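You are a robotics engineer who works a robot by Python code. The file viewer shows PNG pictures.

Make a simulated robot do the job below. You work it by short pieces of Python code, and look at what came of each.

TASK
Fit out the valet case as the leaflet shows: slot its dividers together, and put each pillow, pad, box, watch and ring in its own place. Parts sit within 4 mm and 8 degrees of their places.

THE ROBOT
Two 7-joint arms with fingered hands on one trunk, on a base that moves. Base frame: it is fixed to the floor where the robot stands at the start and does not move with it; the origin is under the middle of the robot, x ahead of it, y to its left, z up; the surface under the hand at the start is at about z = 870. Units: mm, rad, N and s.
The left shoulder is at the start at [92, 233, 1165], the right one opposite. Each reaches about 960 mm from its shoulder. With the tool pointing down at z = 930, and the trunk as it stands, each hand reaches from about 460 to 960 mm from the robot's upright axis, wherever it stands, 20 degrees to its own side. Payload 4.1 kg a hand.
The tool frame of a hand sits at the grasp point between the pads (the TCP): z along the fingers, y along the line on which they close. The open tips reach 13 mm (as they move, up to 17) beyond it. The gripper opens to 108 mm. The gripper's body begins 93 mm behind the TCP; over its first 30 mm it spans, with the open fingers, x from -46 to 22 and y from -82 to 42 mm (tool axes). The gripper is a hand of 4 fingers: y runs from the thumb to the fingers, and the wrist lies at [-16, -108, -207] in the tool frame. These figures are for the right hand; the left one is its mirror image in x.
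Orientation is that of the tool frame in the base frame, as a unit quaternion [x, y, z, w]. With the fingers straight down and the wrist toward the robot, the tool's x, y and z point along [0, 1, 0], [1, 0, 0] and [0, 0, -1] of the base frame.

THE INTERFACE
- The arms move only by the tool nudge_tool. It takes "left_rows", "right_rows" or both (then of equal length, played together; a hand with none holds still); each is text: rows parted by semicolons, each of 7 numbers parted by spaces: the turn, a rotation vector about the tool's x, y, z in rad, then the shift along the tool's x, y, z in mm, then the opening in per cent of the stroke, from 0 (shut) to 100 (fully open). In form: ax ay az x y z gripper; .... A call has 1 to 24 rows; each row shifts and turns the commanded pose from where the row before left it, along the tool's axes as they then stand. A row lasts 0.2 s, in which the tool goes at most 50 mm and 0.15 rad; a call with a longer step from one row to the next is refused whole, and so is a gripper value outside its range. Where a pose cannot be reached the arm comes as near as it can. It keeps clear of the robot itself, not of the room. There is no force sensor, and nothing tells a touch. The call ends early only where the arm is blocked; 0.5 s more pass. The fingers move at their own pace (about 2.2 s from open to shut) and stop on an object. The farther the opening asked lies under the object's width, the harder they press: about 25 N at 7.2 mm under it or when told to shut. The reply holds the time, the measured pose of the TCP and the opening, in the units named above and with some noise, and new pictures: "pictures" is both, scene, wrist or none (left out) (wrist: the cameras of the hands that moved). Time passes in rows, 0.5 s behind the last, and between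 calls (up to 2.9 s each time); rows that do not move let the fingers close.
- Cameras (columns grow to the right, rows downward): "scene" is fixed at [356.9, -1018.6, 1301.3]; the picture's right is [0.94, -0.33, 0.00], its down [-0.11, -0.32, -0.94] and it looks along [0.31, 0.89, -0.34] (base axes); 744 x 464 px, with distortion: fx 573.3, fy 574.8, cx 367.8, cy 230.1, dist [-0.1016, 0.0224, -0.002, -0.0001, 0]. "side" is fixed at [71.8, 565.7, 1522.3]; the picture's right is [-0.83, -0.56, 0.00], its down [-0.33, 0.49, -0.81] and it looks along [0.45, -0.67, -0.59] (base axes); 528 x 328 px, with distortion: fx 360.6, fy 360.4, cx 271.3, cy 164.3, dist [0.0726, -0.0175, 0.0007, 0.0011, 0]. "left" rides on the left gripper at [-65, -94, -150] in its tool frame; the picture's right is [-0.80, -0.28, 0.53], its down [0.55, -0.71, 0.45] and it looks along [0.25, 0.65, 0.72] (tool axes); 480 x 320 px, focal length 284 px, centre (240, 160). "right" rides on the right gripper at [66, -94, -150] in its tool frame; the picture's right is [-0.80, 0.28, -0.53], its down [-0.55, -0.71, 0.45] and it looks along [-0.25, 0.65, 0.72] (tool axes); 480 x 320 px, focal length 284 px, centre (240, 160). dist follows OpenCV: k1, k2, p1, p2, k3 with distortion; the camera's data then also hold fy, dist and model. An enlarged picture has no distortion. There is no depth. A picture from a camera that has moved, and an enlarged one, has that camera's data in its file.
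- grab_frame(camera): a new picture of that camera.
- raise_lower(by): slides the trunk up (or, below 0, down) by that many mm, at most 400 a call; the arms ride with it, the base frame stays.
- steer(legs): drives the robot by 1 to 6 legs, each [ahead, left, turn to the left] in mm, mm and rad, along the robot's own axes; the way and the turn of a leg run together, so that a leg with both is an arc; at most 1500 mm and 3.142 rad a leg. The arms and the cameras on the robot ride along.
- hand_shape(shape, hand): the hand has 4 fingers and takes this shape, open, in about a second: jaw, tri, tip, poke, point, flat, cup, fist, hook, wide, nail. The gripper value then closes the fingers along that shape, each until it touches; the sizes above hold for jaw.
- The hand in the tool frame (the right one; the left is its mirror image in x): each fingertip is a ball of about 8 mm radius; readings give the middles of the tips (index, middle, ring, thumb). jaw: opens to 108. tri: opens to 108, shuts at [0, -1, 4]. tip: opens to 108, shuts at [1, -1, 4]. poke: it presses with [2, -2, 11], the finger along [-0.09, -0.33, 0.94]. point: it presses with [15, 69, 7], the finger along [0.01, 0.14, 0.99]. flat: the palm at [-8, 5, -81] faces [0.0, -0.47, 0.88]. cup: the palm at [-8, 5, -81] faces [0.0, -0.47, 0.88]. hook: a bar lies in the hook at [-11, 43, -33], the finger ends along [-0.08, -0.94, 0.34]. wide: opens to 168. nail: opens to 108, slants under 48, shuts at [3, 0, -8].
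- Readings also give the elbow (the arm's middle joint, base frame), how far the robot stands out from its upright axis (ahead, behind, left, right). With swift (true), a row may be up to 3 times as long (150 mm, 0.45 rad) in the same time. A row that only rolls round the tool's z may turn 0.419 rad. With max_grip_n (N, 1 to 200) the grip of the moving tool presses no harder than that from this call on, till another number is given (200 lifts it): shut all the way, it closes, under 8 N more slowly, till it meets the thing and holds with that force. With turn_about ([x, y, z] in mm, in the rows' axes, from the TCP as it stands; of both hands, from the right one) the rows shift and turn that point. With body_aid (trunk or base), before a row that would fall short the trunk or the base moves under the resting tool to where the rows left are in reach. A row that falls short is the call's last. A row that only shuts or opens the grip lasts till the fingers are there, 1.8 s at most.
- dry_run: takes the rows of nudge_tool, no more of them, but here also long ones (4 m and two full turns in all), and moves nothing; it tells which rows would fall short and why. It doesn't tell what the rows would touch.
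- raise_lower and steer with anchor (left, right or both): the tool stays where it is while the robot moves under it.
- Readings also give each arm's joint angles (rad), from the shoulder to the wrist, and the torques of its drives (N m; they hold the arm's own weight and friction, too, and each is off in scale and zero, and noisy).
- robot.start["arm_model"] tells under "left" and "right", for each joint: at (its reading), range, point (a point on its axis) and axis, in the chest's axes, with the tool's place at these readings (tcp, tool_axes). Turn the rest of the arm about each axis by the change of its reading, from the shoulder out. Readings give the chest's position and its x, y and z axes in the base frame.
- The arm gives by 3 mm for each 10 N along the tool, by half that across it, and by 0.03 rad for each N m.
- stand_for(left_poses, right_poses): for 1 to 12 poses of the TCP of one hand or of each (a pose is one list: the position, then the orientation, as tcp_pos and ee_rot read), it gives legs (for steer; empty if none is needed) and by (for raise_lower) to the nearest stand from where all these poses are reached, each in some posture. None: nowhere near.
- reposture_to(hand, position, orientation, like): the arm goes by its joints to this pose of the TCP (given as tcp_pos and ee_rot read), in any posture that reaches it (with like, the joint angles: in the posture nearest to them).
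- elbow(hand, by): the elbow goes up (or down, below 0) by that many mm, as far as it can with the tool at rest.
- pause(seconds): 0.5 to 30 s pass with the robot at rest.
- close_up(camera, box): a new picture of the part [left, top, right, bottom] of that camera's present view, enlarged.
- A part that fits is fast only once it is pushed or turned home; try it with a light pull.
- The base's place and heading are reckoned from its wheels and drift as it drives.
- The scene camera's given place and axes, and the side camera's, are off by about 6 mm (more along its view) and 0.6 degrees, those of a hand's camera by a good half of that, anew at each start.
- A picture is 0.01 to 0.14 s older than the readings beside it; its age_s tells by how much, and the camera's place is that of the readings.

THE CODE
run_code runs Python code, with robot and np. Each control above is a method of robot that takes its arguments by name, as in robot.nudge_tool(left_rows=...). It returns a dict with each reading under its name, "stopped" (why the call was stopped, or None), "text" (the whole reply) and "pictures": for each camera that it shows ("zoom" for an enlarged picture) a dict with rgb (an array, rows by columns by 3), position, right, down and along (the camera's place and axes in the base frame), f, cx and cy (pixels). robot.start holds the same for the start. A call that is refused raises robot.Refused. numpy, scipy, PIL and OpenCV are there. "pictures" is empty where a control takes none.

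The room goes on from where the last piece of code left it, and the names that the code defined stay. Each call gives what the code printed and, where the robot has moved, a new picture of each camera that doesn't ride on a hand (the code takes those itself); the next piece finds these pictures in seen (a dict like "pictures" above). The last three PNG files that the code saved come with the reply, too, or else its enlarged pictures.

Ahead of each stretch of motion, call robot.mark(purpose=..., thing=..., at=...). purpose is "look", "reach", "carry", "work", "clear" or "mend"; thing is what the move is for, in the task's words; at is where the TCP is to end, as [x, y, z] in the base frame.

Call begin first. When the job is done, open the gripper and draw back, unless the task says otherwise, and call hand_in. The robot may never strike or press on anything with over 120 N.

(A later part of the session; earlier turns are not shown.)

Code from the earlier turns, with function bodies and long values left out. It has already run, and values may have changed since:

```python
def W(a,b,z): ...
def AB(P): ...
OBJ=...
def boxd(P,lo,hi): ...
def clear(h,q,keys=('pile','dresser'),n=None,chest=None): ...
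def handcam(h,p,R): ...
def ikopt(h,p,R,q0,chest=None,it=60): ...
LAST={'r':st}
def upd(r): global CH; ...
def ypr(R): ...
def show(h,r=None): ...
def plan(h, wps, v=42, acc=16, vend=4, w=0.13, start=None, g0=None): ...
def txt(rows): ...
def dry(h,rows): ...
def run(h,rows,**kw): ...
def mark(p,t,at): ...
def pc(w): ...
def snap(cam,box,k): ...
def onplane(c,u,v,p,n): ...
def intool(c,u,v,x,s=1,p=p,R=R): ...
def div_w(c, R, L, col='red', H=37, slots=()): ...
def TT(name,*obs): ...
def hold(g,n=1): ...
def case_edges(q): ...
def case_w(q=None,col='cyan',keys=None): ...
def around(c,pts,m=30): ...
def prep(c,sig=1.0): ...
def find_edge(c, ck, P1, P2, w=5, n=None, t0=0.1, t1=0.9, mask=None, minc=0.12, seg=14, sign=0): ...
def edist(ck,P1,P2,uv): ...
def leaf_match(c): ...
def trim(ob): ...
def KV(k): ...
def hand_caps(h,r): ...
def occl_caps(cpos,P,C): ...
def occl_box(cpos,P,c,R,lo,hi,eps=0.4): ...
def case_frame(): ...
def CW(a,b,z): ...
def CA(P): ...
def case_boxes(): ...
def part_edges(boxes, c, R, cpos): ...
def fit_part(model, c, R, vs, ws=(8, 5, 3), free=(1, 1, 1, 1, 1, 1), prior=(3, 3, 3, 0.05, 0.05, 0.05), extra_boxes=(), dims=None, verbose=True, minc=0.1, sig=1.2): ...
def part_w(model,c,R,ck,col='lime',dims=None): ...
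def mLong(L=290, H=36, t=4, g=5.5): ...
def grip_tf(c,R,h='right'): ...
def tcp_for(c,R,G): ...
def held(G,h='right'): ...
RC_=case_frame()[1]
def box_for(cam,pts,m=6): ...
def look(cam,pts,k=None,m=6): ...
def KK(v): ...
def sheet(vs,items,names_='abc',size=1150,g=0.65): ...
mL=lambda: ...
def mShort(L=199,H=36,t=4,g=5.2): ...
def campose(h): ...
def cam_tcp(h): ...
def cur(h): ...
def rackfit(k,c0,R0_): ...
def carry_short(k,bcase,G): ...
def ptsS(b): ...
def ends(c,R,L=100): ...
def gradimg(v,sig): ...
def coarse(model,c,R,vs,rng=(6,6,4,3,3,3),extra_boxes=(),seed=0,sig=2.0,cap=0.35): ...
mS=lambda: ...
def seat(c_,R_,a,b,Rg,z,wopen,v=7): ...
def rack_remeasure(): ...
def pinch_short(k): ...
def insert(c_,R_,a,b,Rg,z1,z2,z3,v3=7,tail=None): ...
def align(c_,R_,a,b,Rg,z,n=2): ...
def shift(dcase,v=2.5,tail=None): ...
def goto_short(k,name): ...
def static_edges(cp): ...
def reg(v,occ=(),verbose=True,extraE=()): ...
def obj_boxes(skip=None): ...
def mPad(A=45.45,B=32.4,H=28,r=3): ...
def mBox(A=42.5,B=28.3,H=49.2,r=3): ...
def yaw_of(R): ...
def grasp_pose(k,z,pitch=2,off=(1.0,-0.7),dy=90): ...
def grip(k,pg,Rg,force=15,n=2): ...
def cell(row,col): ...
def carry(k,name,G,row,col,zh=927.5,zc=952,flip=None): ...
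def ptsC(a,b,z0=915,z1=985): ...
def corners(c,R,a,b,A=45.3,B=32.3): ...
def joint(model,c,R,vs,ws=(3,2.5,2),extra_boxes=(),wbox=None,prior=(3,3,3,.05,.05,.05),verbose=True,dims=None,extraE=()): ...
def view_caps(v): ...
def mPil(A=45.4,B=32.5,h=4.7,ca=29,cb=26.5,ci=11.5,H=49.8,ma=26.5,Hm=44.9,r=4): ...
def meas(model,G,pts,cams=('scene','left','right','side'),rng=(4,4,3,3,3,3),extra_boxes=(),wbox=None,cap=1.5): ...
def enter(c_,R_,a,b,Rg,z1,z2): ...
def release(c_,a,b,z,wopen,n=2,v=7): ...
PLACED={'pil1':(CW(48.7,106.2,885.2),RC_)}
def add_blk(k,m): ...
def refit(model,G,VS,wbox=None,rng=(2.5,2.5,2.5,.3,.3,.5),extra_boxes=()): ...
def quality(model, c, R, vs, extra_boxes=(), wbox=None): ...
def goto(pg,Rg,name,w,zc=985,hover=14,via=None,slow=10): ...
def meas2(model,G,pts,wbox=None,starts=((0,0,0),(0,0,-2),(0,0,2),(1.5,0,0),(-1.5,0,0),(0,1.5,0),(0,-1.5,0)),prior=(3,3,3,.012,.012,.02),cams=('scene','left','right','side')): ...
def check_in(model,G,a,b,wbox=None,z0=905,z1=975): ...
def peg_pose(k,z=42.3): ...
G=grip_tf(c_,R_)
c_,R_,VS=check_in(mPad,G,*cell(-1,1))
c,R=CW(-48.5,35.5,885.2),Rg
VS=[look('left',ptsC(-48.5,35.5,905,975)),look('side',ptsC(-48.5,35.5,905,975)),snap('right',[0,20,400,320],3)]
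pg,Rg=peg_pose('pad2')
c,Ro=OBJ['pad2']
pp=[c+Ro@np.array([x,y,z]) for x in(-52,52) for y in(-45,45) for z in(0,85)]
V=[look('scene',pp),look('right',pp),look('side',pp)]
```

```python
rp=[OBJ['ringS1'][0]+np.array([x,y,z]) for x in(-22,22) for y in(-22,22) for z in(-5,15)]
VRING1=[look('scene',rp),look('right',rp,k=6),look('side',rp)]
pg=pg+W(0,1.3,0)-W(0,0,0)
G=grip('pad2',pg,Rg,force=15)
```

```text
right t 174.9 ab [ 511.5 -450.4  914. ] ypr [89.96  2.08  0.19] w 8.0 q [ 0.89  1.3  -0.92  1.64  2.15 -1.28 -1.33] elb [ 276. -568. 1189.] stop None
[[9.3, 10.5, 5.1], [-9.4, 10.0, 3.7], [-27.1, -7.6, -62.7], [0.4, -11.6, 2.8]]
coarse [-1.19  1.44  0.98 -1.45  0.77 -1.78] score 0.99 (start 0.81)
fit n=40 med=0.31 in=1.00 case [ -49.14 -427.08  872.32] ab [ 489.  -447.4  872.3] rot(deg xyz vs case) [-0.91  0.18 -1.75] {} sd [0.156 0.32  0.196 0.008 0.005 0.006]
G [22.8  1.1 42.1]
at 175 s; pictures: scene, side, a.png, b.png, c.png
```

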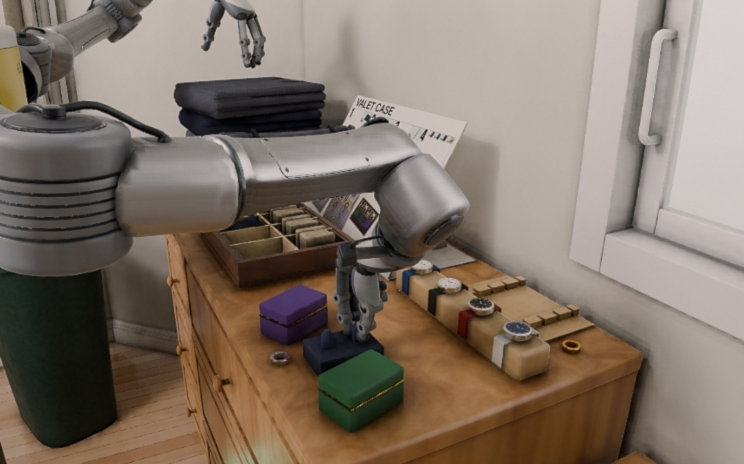

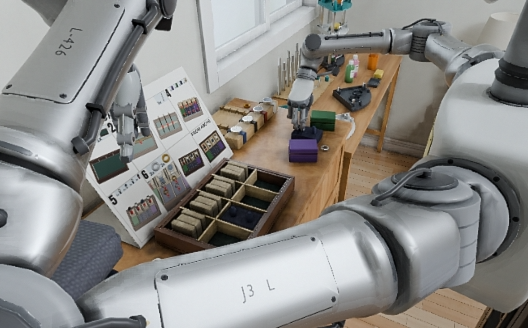

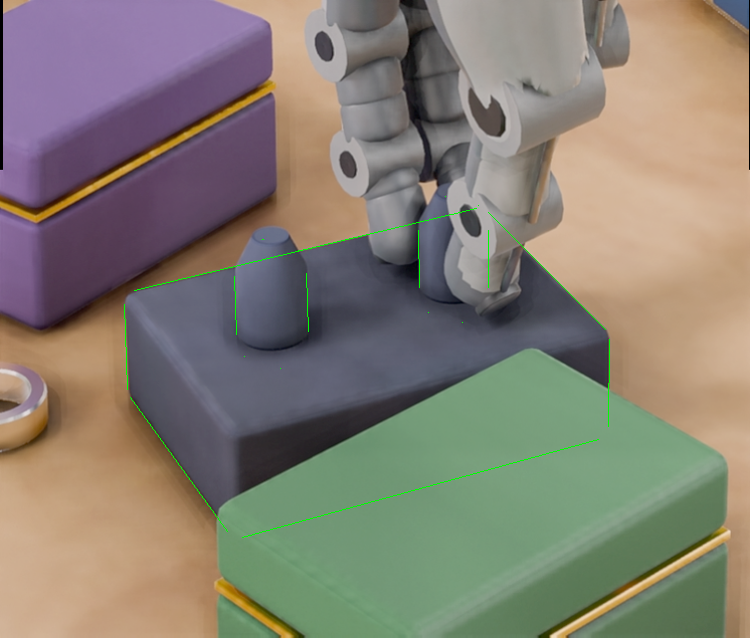

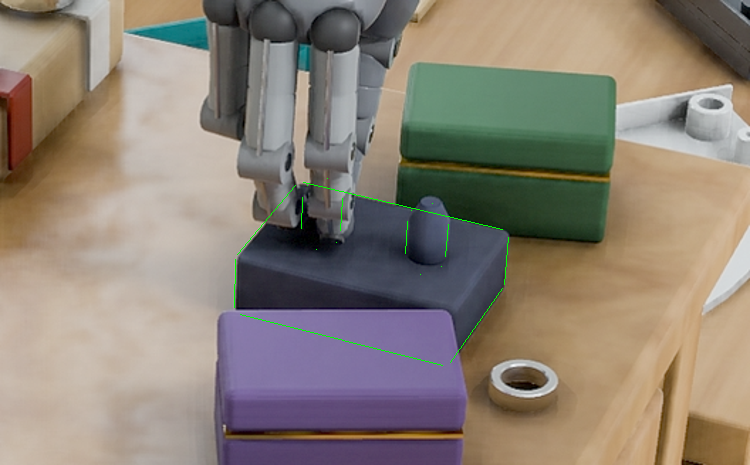

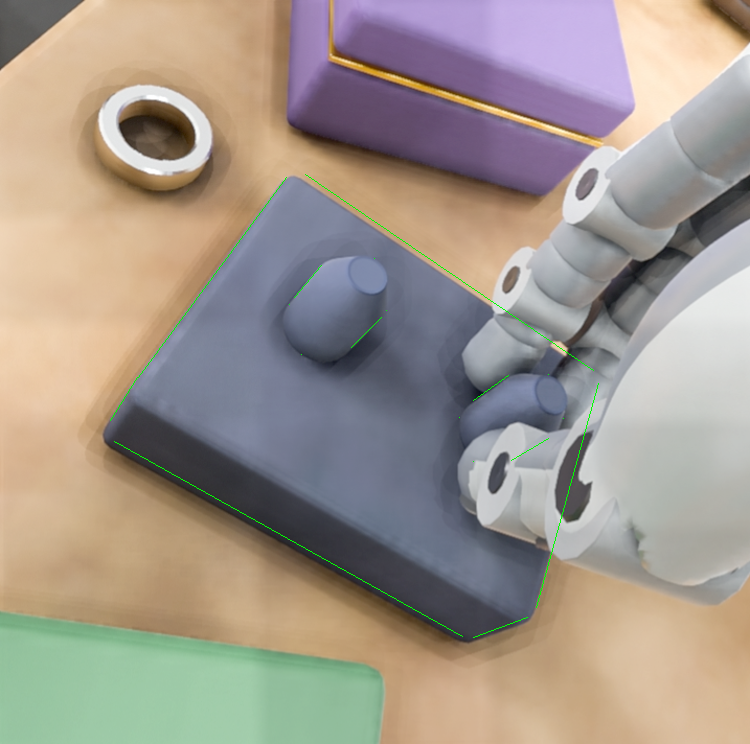

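```python
OBJ.pop('pad2')
Rg=carry('pad2','pad',G,-1,2,zh=929.5,zc=948)
c_,R_,VS=meas(mPad,G,ptsC(*cell(-1,2),905,990),rng=(3,3,3,4,3,4))
print(quality(mPad,c_,R_,VS)); print(LAST['r']['right_fingertips'])
sheet(VS[:3],lambda ck:part_w(mPad,c_,R_,ck),size=1000)
```

```text
[507.8 -58.4 971.5] [91.7  3.   0. ]
16 every row is in reach

right t 179.3 ab [509.1 -56.2 968.4] ypr [91.46  2.75 -0.12] w 8.0 q [ 1.23  0.81 -1.15  2.09  1.63 -0.96 -0.3 ] elb [ 423. -424. 1171.] stop None
pred [-46.75 -33.42 926.92] [-0.21 -0.19 -0.16]
coarse [ 1.43 -1.31 -0.53 -0.95 -2.5  -1.54] score 0.70 (start 0.43)
joint [-45.41 -34.88 926.4 ] [-1.51 -2.57 -1.78] {'scene': (35, 0.16), 'left': (37, 0.3), 'right': (43, 0.34), 'side': (30, 0.17)} {'left': (296, [-0.2, -1.1, -0.0]), 'right': (135, [-0.1, -0.0, 1.6])} {}
(1.592555317650465, {'scene': 1.07, 'left': 1.81, 'right': 2.25, 'side': 1.34})
[[8.6, 11.1, 3.9], [-10.3, 10.4, 5.4], [-27.5, -3.6, -70.8], [1.0, -12.2, 3.0]]
at 179 s; pictures: scene, side, a.png, b.png, c.png
```

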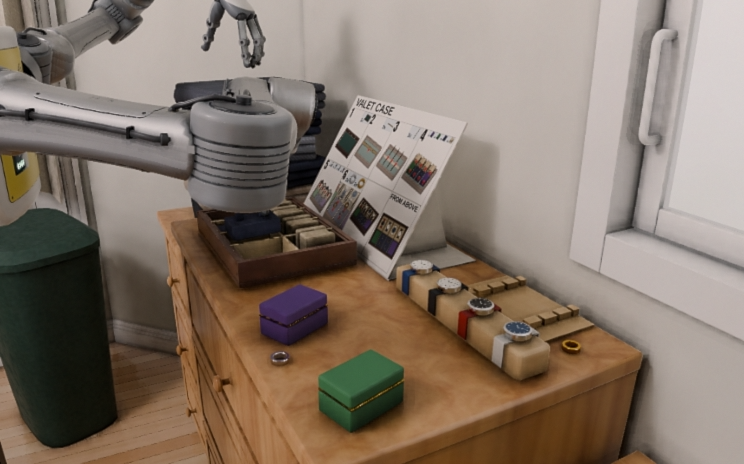

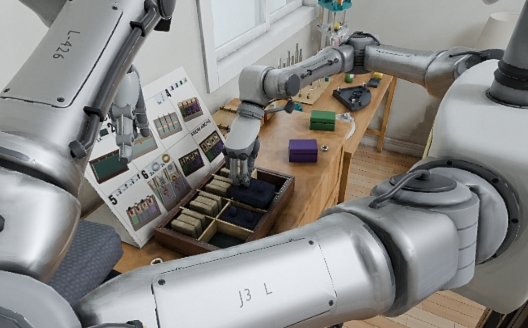

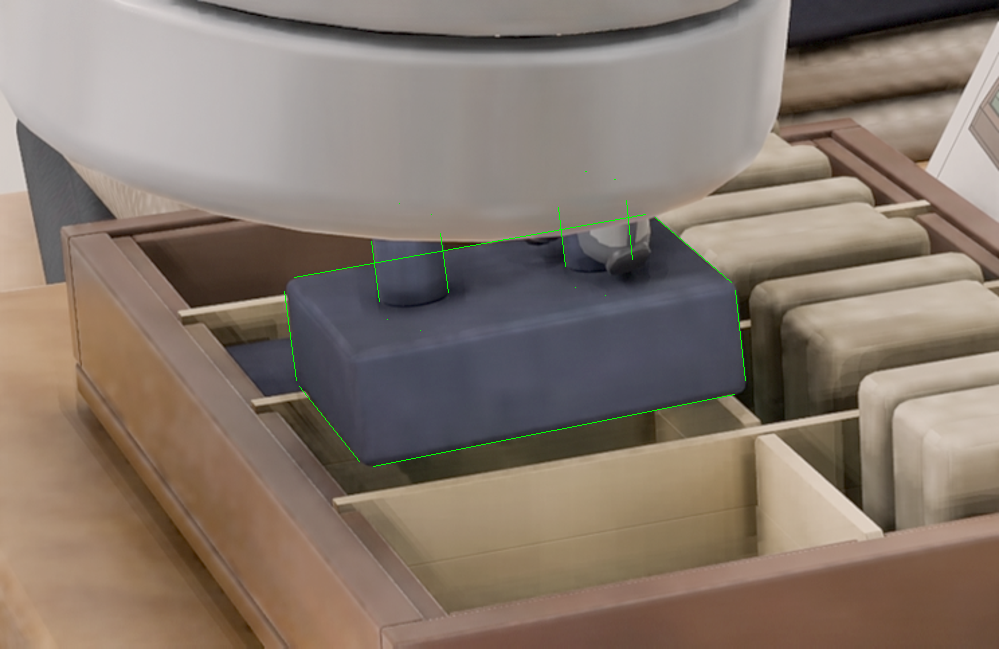

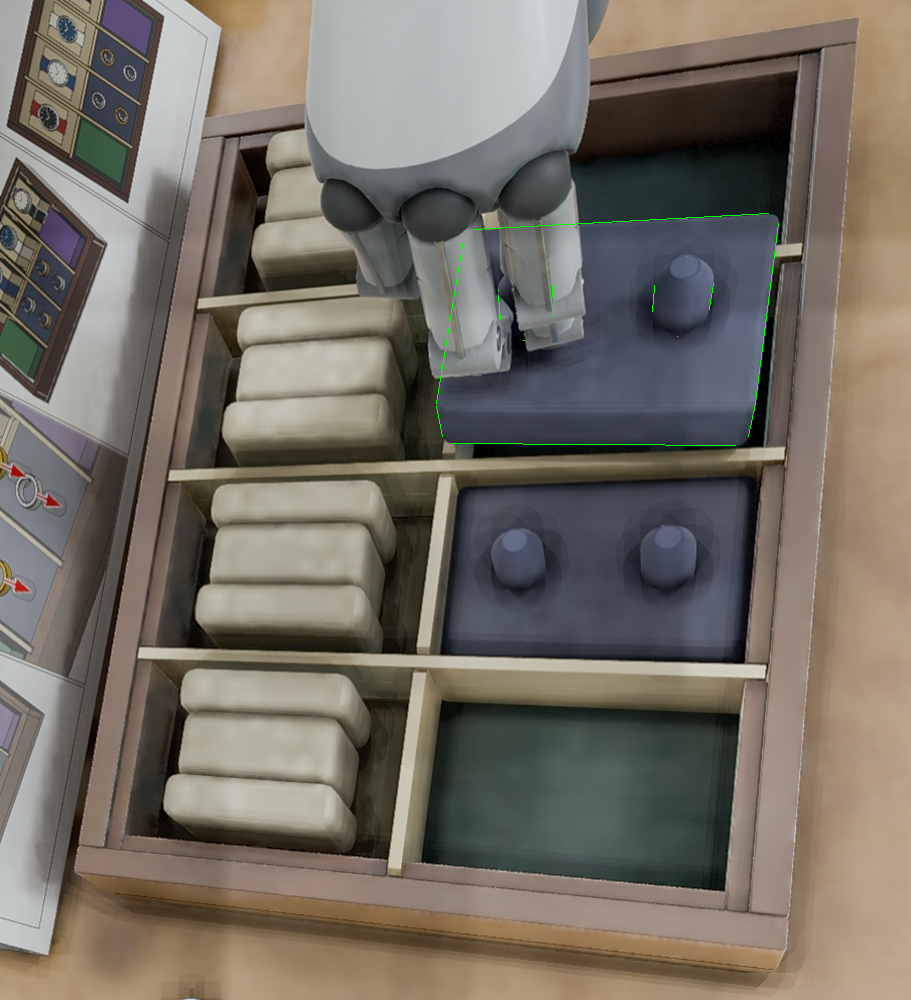

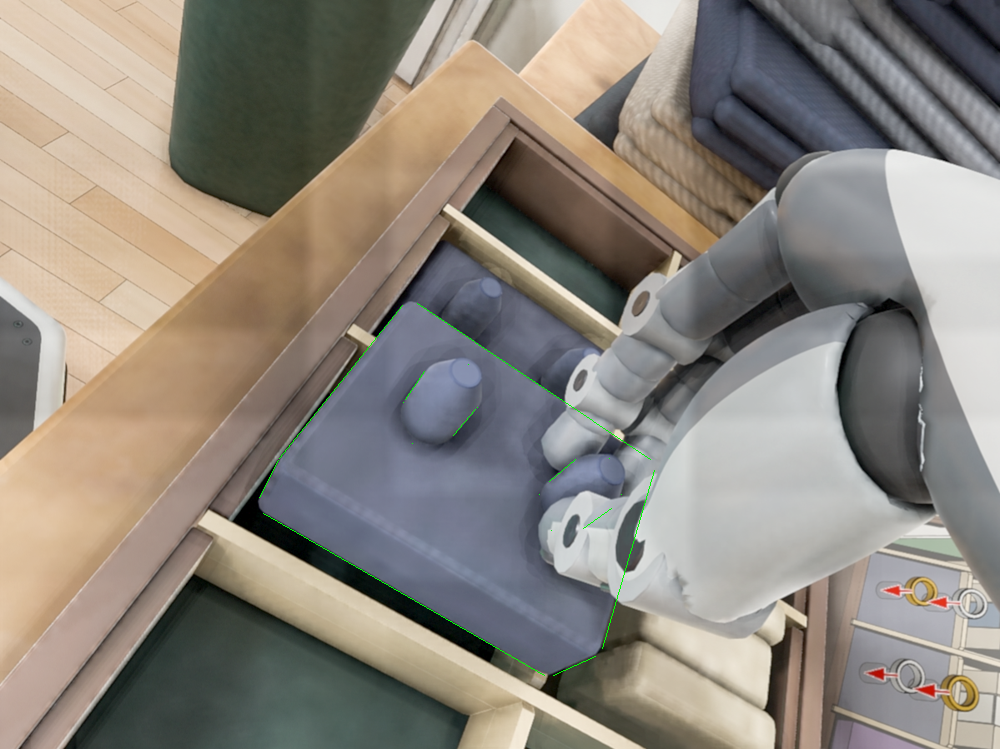

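```python
G=align(c_,R_,-48.5,-35.5,Rg,923.6,n=2)
c_,R_,VS=meas(mPad,G,ptsC(*cell(-1,2),905,990),rng=(2,2,2,2,2,2))
print(quality(mPad,c_,R_,VS)); print(LAST['r']['right_fingertips'])
sheet(VS[:3],lambda ck:part_w(mPad,c_,R_,ck),size=900)
```

```text
right t 180.4 ab [506.8 -58.3 964.7] ypr [93.21  4.17  2.46] w 8.3 q [ 1.21  0.8  -1.13  2.04  1.73 -0.98 -0.39] elb [ 423. -416. 1165.] stop None
pred [-49.37 -36.35 923.18] [-0.25  0.19  0.05]
coarse [ 0.45 -0.32 -0.37  0.82  0.54  0.12] score 0.69 (start 0.52)
joint [-48.79 -36.56 922.79] [ 0.36  0.56 -0.13] {'scene': (28, 0.23), 'left': (38, 0.41), 'right': (43, 0.16), 'side': (32, 0.26)} {'left': (291, [-0.2, -1.1, 0.1]), 'right': (119, [0.2, -0.2, 0.3])} {}
(1.4140914163667124, {'scene': 1.13, 'left': 1.27, 'right': 1.78, 'side': 1.47})
[[8.6, 11.1, 3.9], [-10.3, 10.4, 5.4], [-27.5, -3.6, -70.8], [1.0, -12.2, 3.0]]
at 180 s; pictures: scene, side, a.png, b.png, c.png
```

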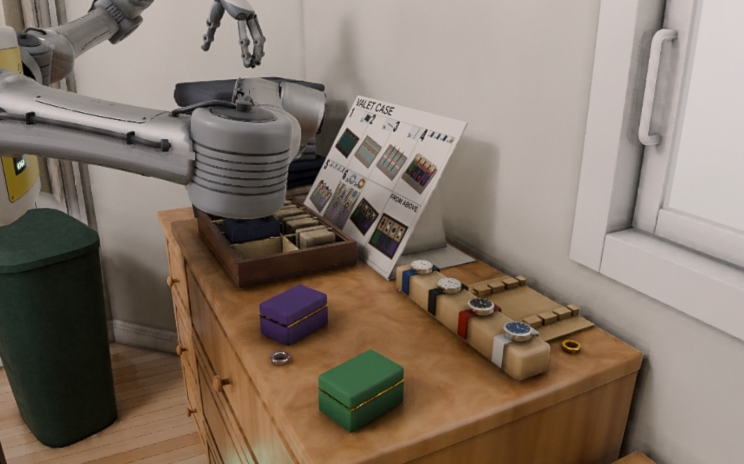

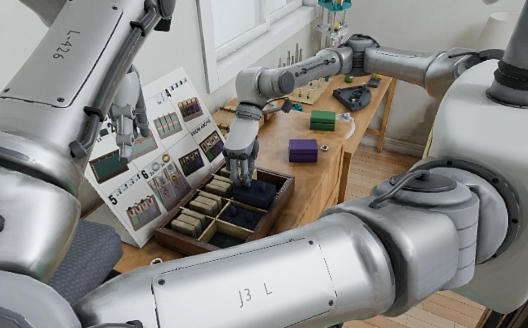

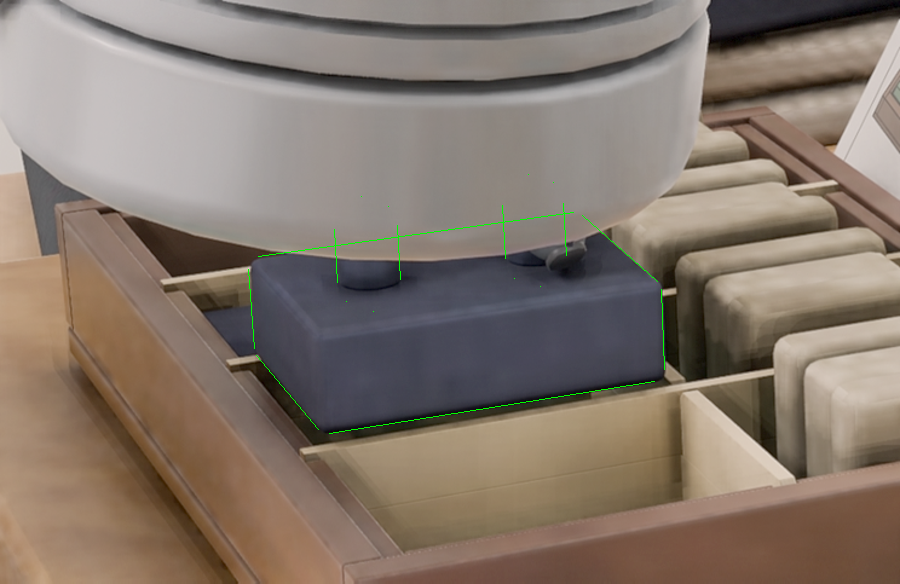

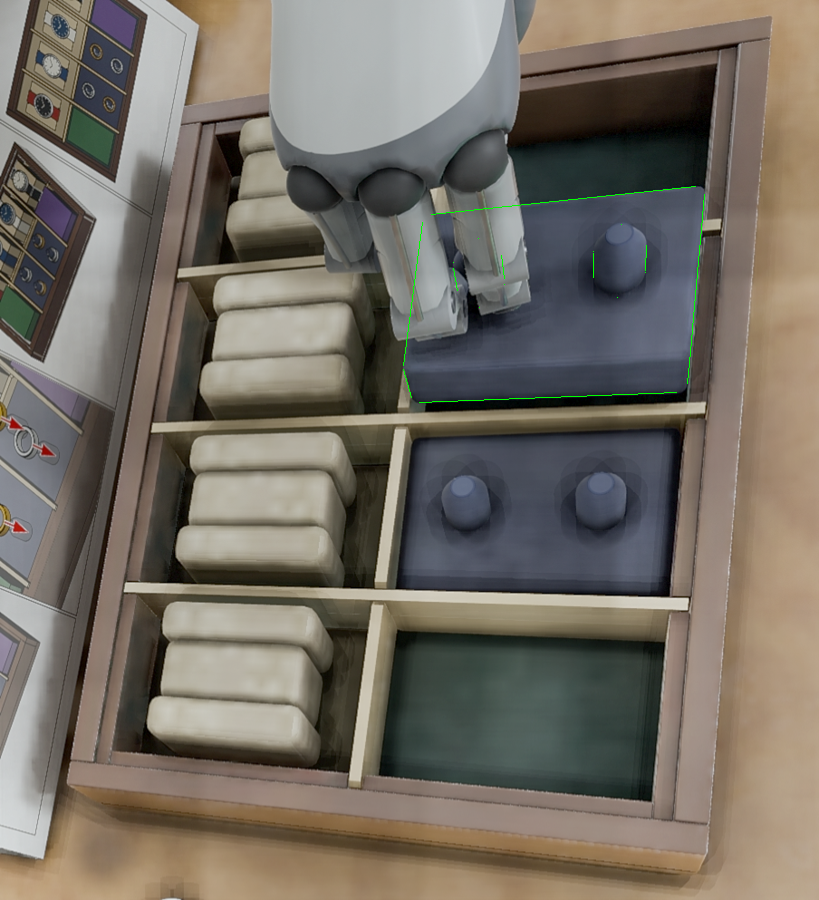

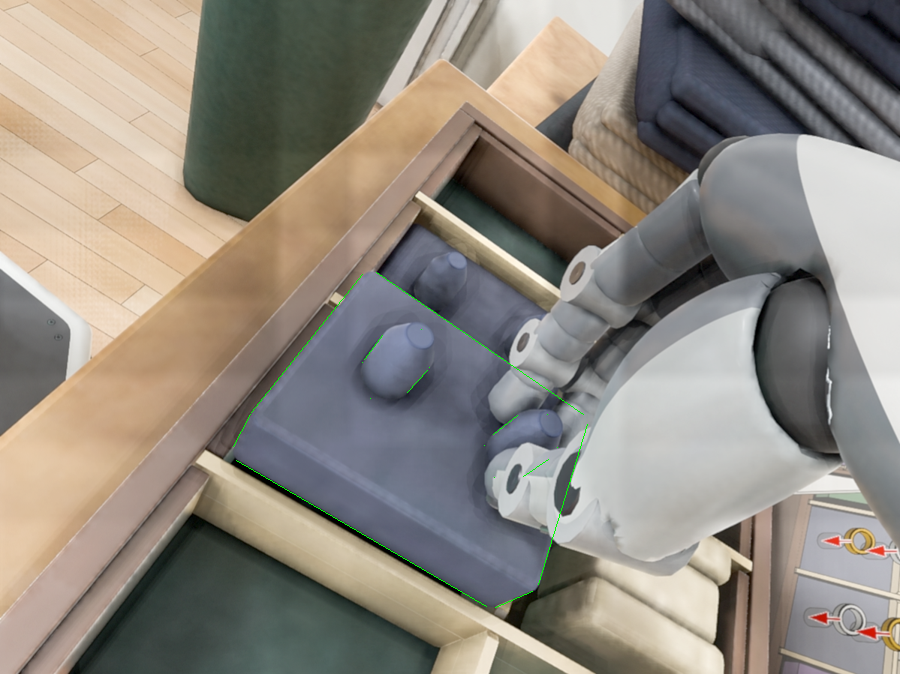

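```python
G=enter(c_,R_,-48.5,-35.5,Rg,922.4,913.3)
c_,R_,VS=check_in(mPad,G,*cell(-1,2))
```

```text
right t 181.9 ab [506.5 -57.6 956.5] ypr [93.35  3.77  1.92] w 8.4 q [ 1.2   0.79 -1.14  2.05  1.7  -0.97 -0.38] elb [ 422. -416. 1158.] stop None
pred [-49.06 -35.63 914.18]
joint [-48.92 -35.07 914.14] [ 0.04 -0.01 -0.22] {'scene': (12, 0.33), 'left': (22, 0.47), 'right': (29, 0.21), 'side': (15, 0.65)} {'left': (289, [-0.4, -1.3, 0.0]), 'right': (121, [0.8, -0.1, 0.5])} {}
(1.3215742543531626, {'scene': 0.82, 'left': 1.64, 'right': 1.25, 'side': 1.34})
at 182 s; pictures: scene, side, a.png, b.png, c.png
```

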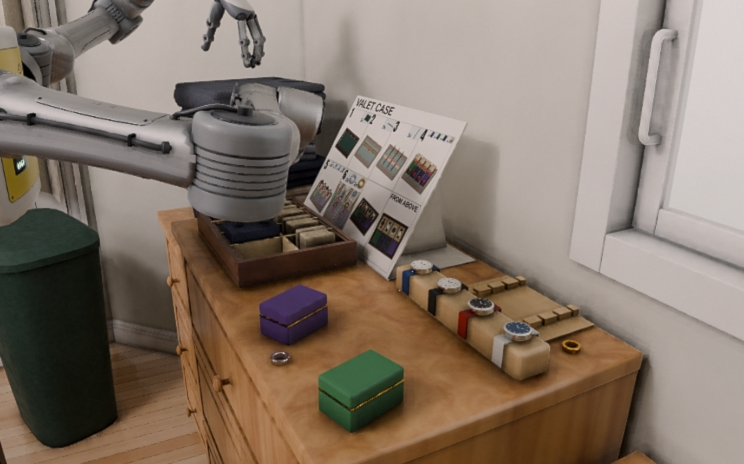

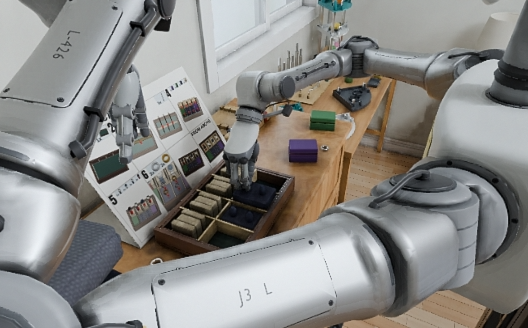

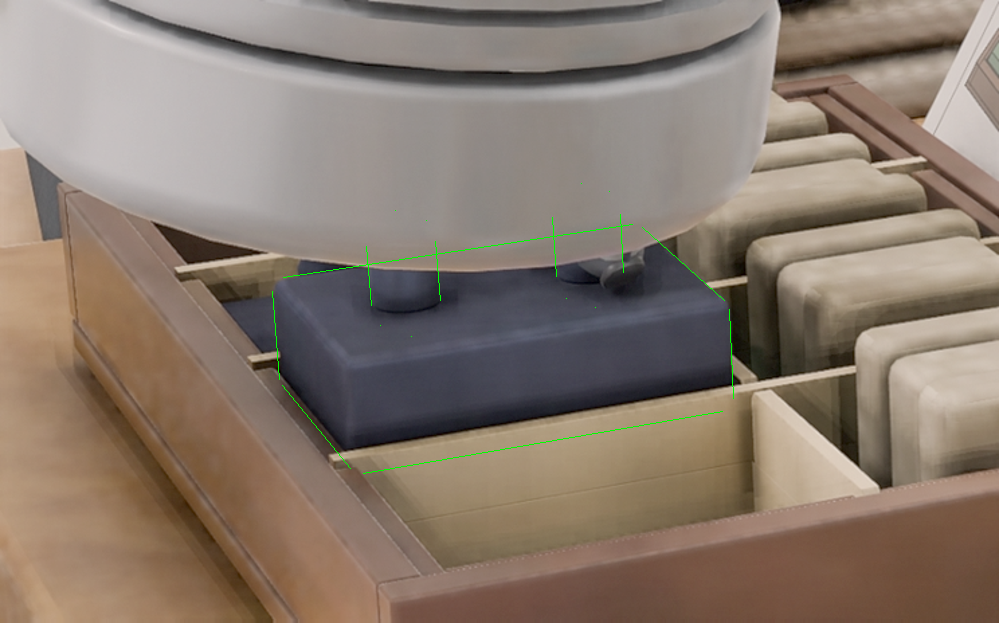

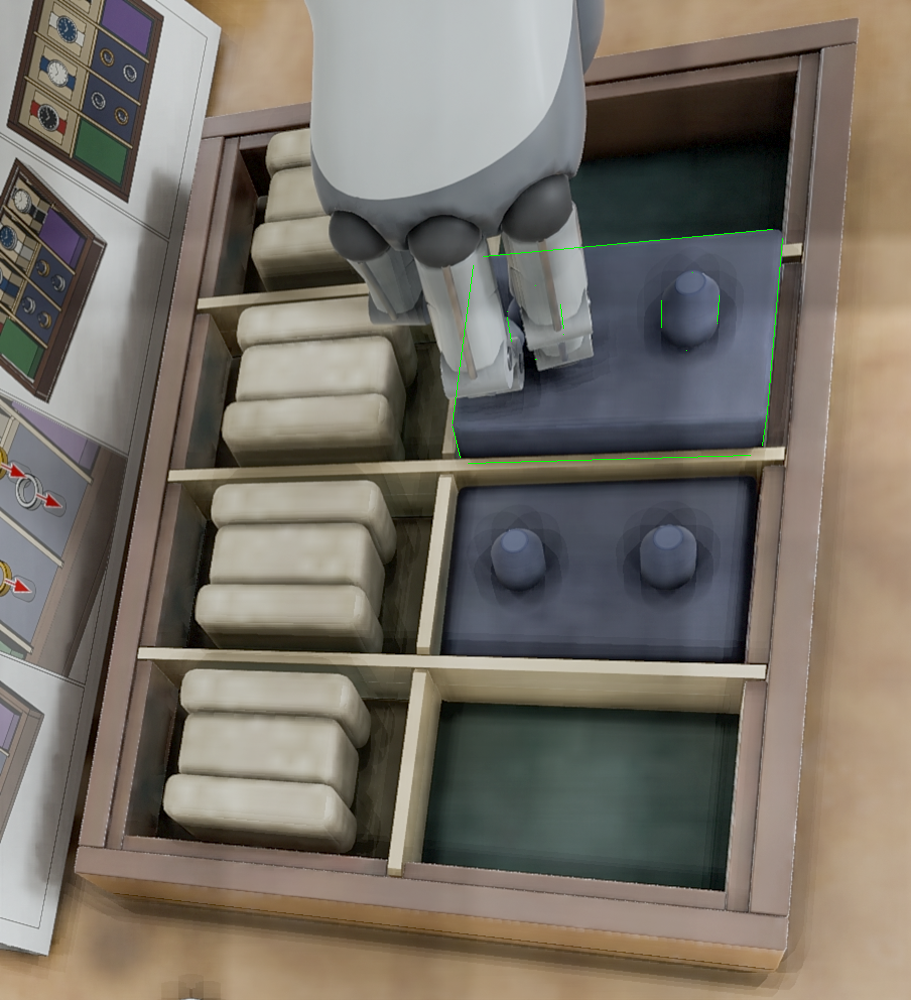

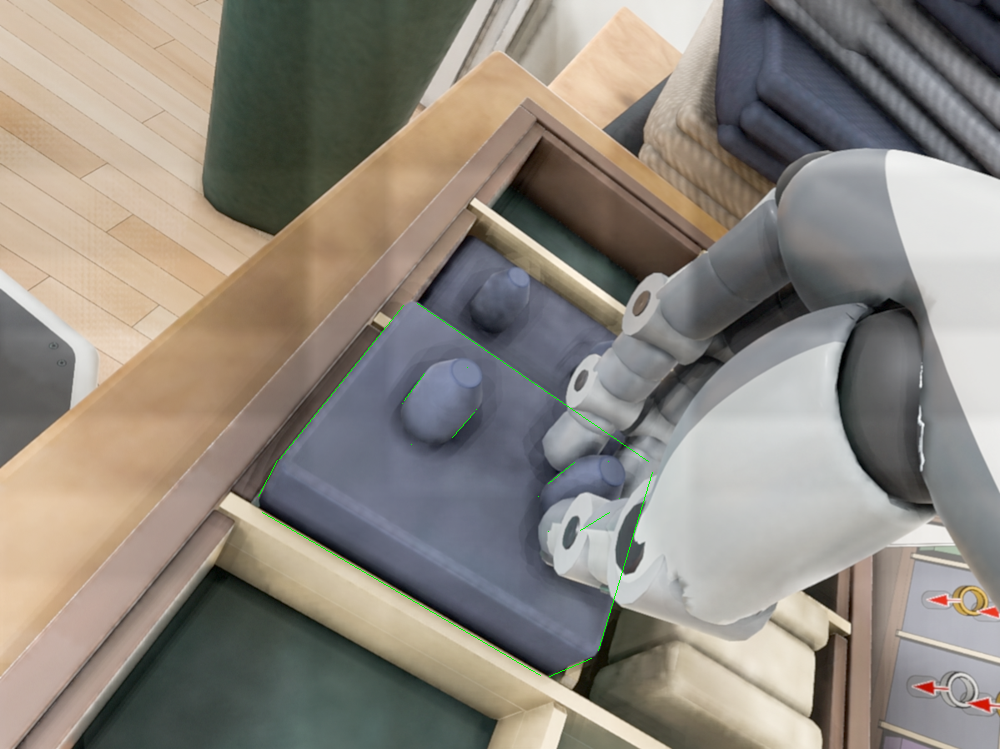

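```python
release(c_,-48.5,-35.5,885.4,26,n=2,v=7)
print(LAST['r']['right_fingertips'])
PLACED['pad2']=(CW(-48.5,-35.5,885.2),RC_.copy()); add_blk('pad2',mPad)
bp=[OBJ[k][0]+np.array([x,y,z]) for k in('purple','green') for x in(-55,55) for y in(-55,55) for z in(0,55)]
VB=[look('scene',bp),look('side',bp),look('left',ptsC(-48.5,-35.5,905,975)+ptsC(-48.5,35.5,905,975))]
sheet(VB,lambda ck:part_w(mBox,*OBJ['purple'],ck)+part_w(mBox,*OBJ['green'],ck)+part_w(mPad,*PLACED['pad2'],ck),size=1000)
for k in('green','purple'):
    pg,Rg=grasp_pose(k,47.5); print(k,AB(pg).round(1),ypr(Rg).round(1))
```

```text
right t 184.7 ab [507.9 -57.3 925.8] ypr [93.35  3.77  1.92] w 27.5 q [ 1.16  0.77 -1.17  2.02  1.65 -0.95 -0.41] elb [ 421. -417. 1142.] stop None
[[9.4, 21.1, 3.7], [-9.6, 21.4, 3.7], [-27.0, -6.9, -59.5], [-1.1, -20.8, 2.6]]
green [ 466.4 -545.1  919.6] [106.1   2.   -0. ]
purple [ 461.5 -338.8  919.6] [115.4   2.    0. ]
at 185 s; pictures: scene, side, a.png, b.png, c.png
```

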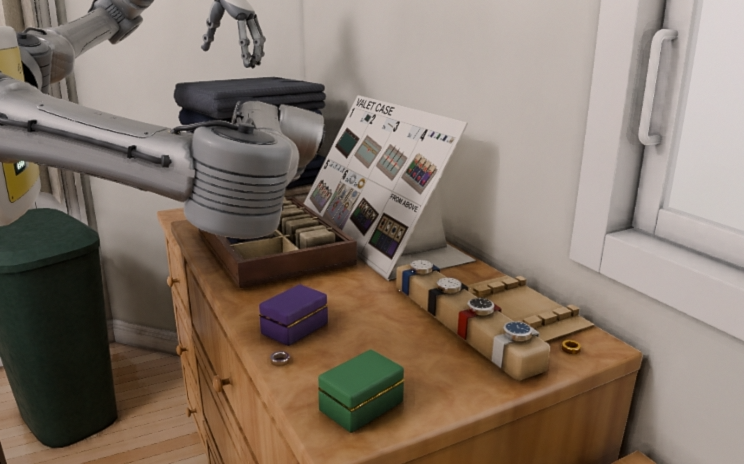

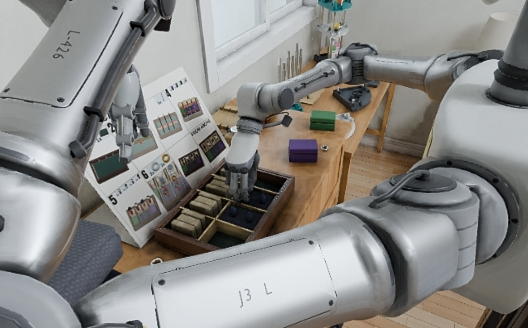

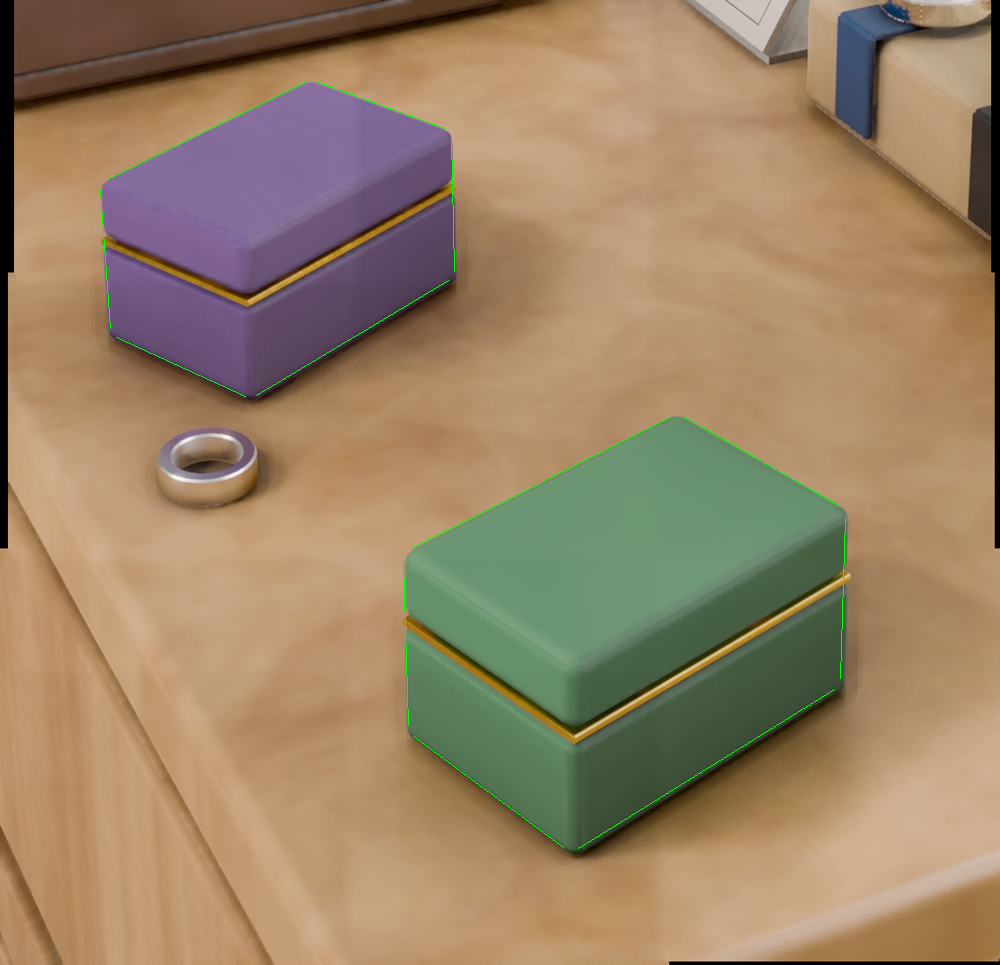

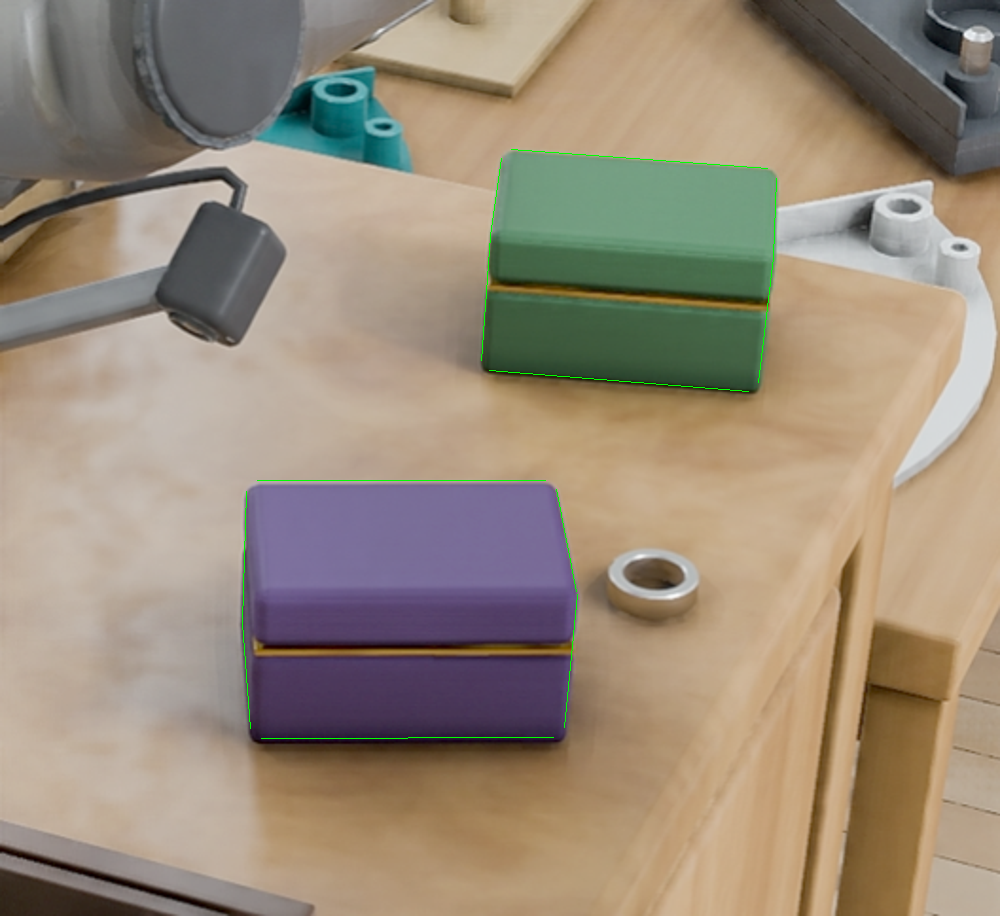

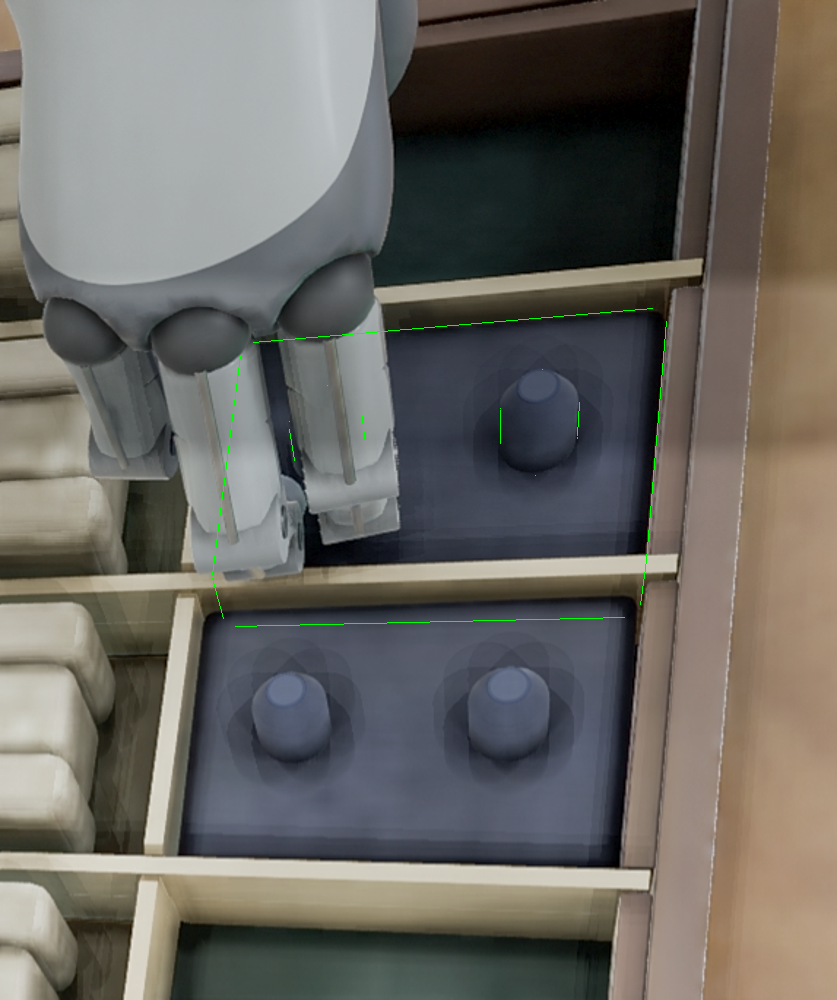

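```python
pg,Rg=grasp_pose('green',47.6)
ok=goto(pg,Rg,'green box',70,zc=980,hover=16)
c,Ro=OBJ['green']; pp=[c+Ro@np.array([x,y,z]) for x in(-52,52) for y in(-60,60) for z in(0,85)]
V=[look('scene',pp),look('right',pp),look('side',pp)]
sheet(V,lambda ck:part_w(mBox,c,Ro,ck),size=700)
```

```text
19 every row is in reach

right t 189.5 ab [ 464.6 -546.   933.4] ypr [105.94   2.18  -0.23] w 70.9 q [ 0.85  1.34 -0.86  1.45  2.19 -1.62 -1.73] elb [ 258. -579. 1203.] stop None
err [-0.9 -0.2 -1.8]
at 190 s; pictures: scene, side, a.png, b.png, c.png
```

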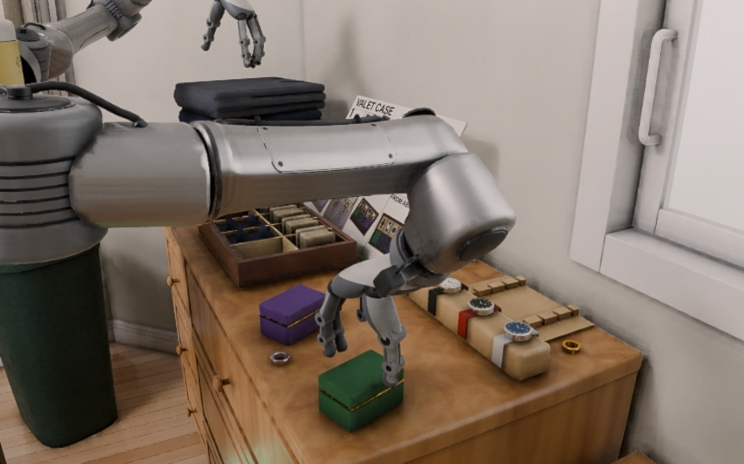

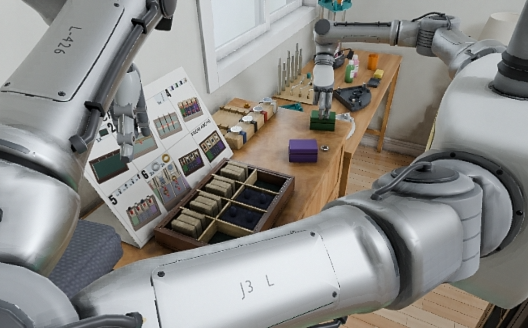

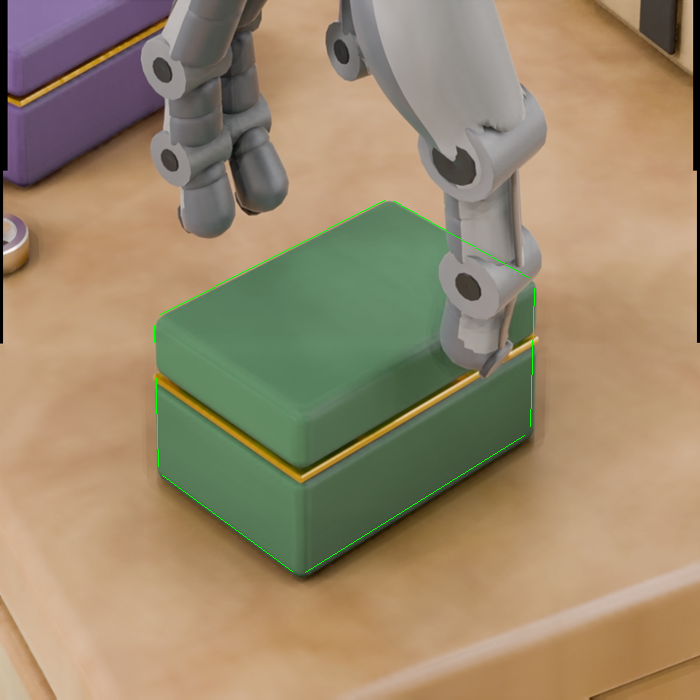

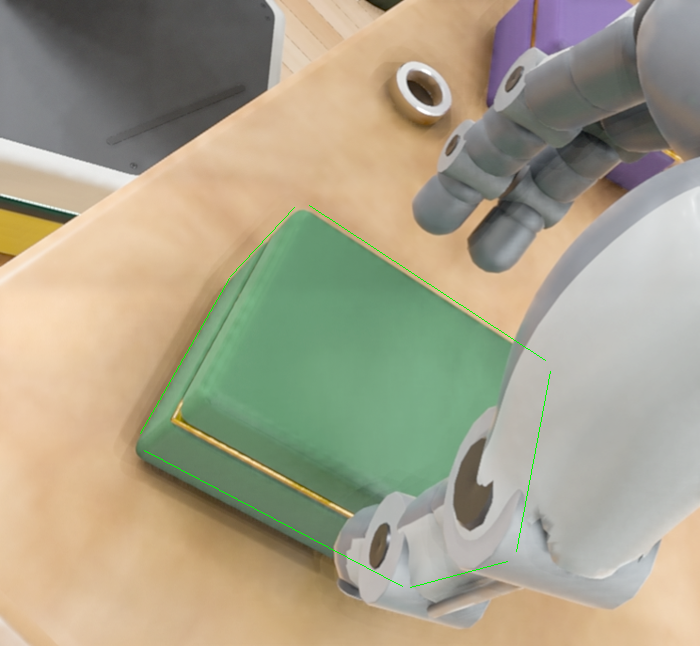

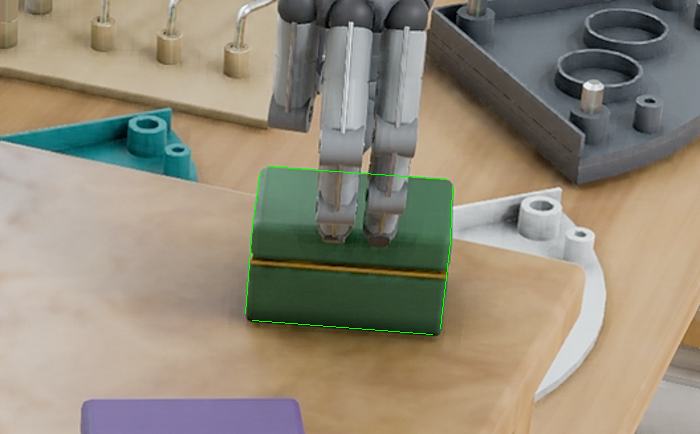

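```python
print(LAST['r']['chest position'])
G=grip('green',pg,Rg,force=15)
```

```text
[4.1, -0.1, 1219.1]
right t 192.1 ab [ 466.8 -545.6  920.5] ypr [105.82   1.94   0.29] w 52.4 q [ 0.85  1.33 -0.86  1.44  2.18 -1.62 -1.73] elb [ 261. -575. 1188.] stop None
[[8.3, 32.6, 3.7], [-9.4, 33.6, 4.8], [-26.4, -6.5, -65.8], [-2.7, -35.7, 3.2]]
coarse [-0.49 -1.22 -0.22 -0.64  0.01 -0.28] score 1.00 (start 0.93)
fit n=59 med=0.39 in=0.88 case [ -71.87 -525.46  872.53] ab [ 467.4 -546.   872.5] rot(deg xyz vs case) [-0.61 -0.21 15.51] {} sd [0.264 0.275 0.261 0.006 0.005 0.004]
G [-0.2 -2.4 47.7]
at 192 s; pictures: scene, side, a.png, b.png, c.png
```

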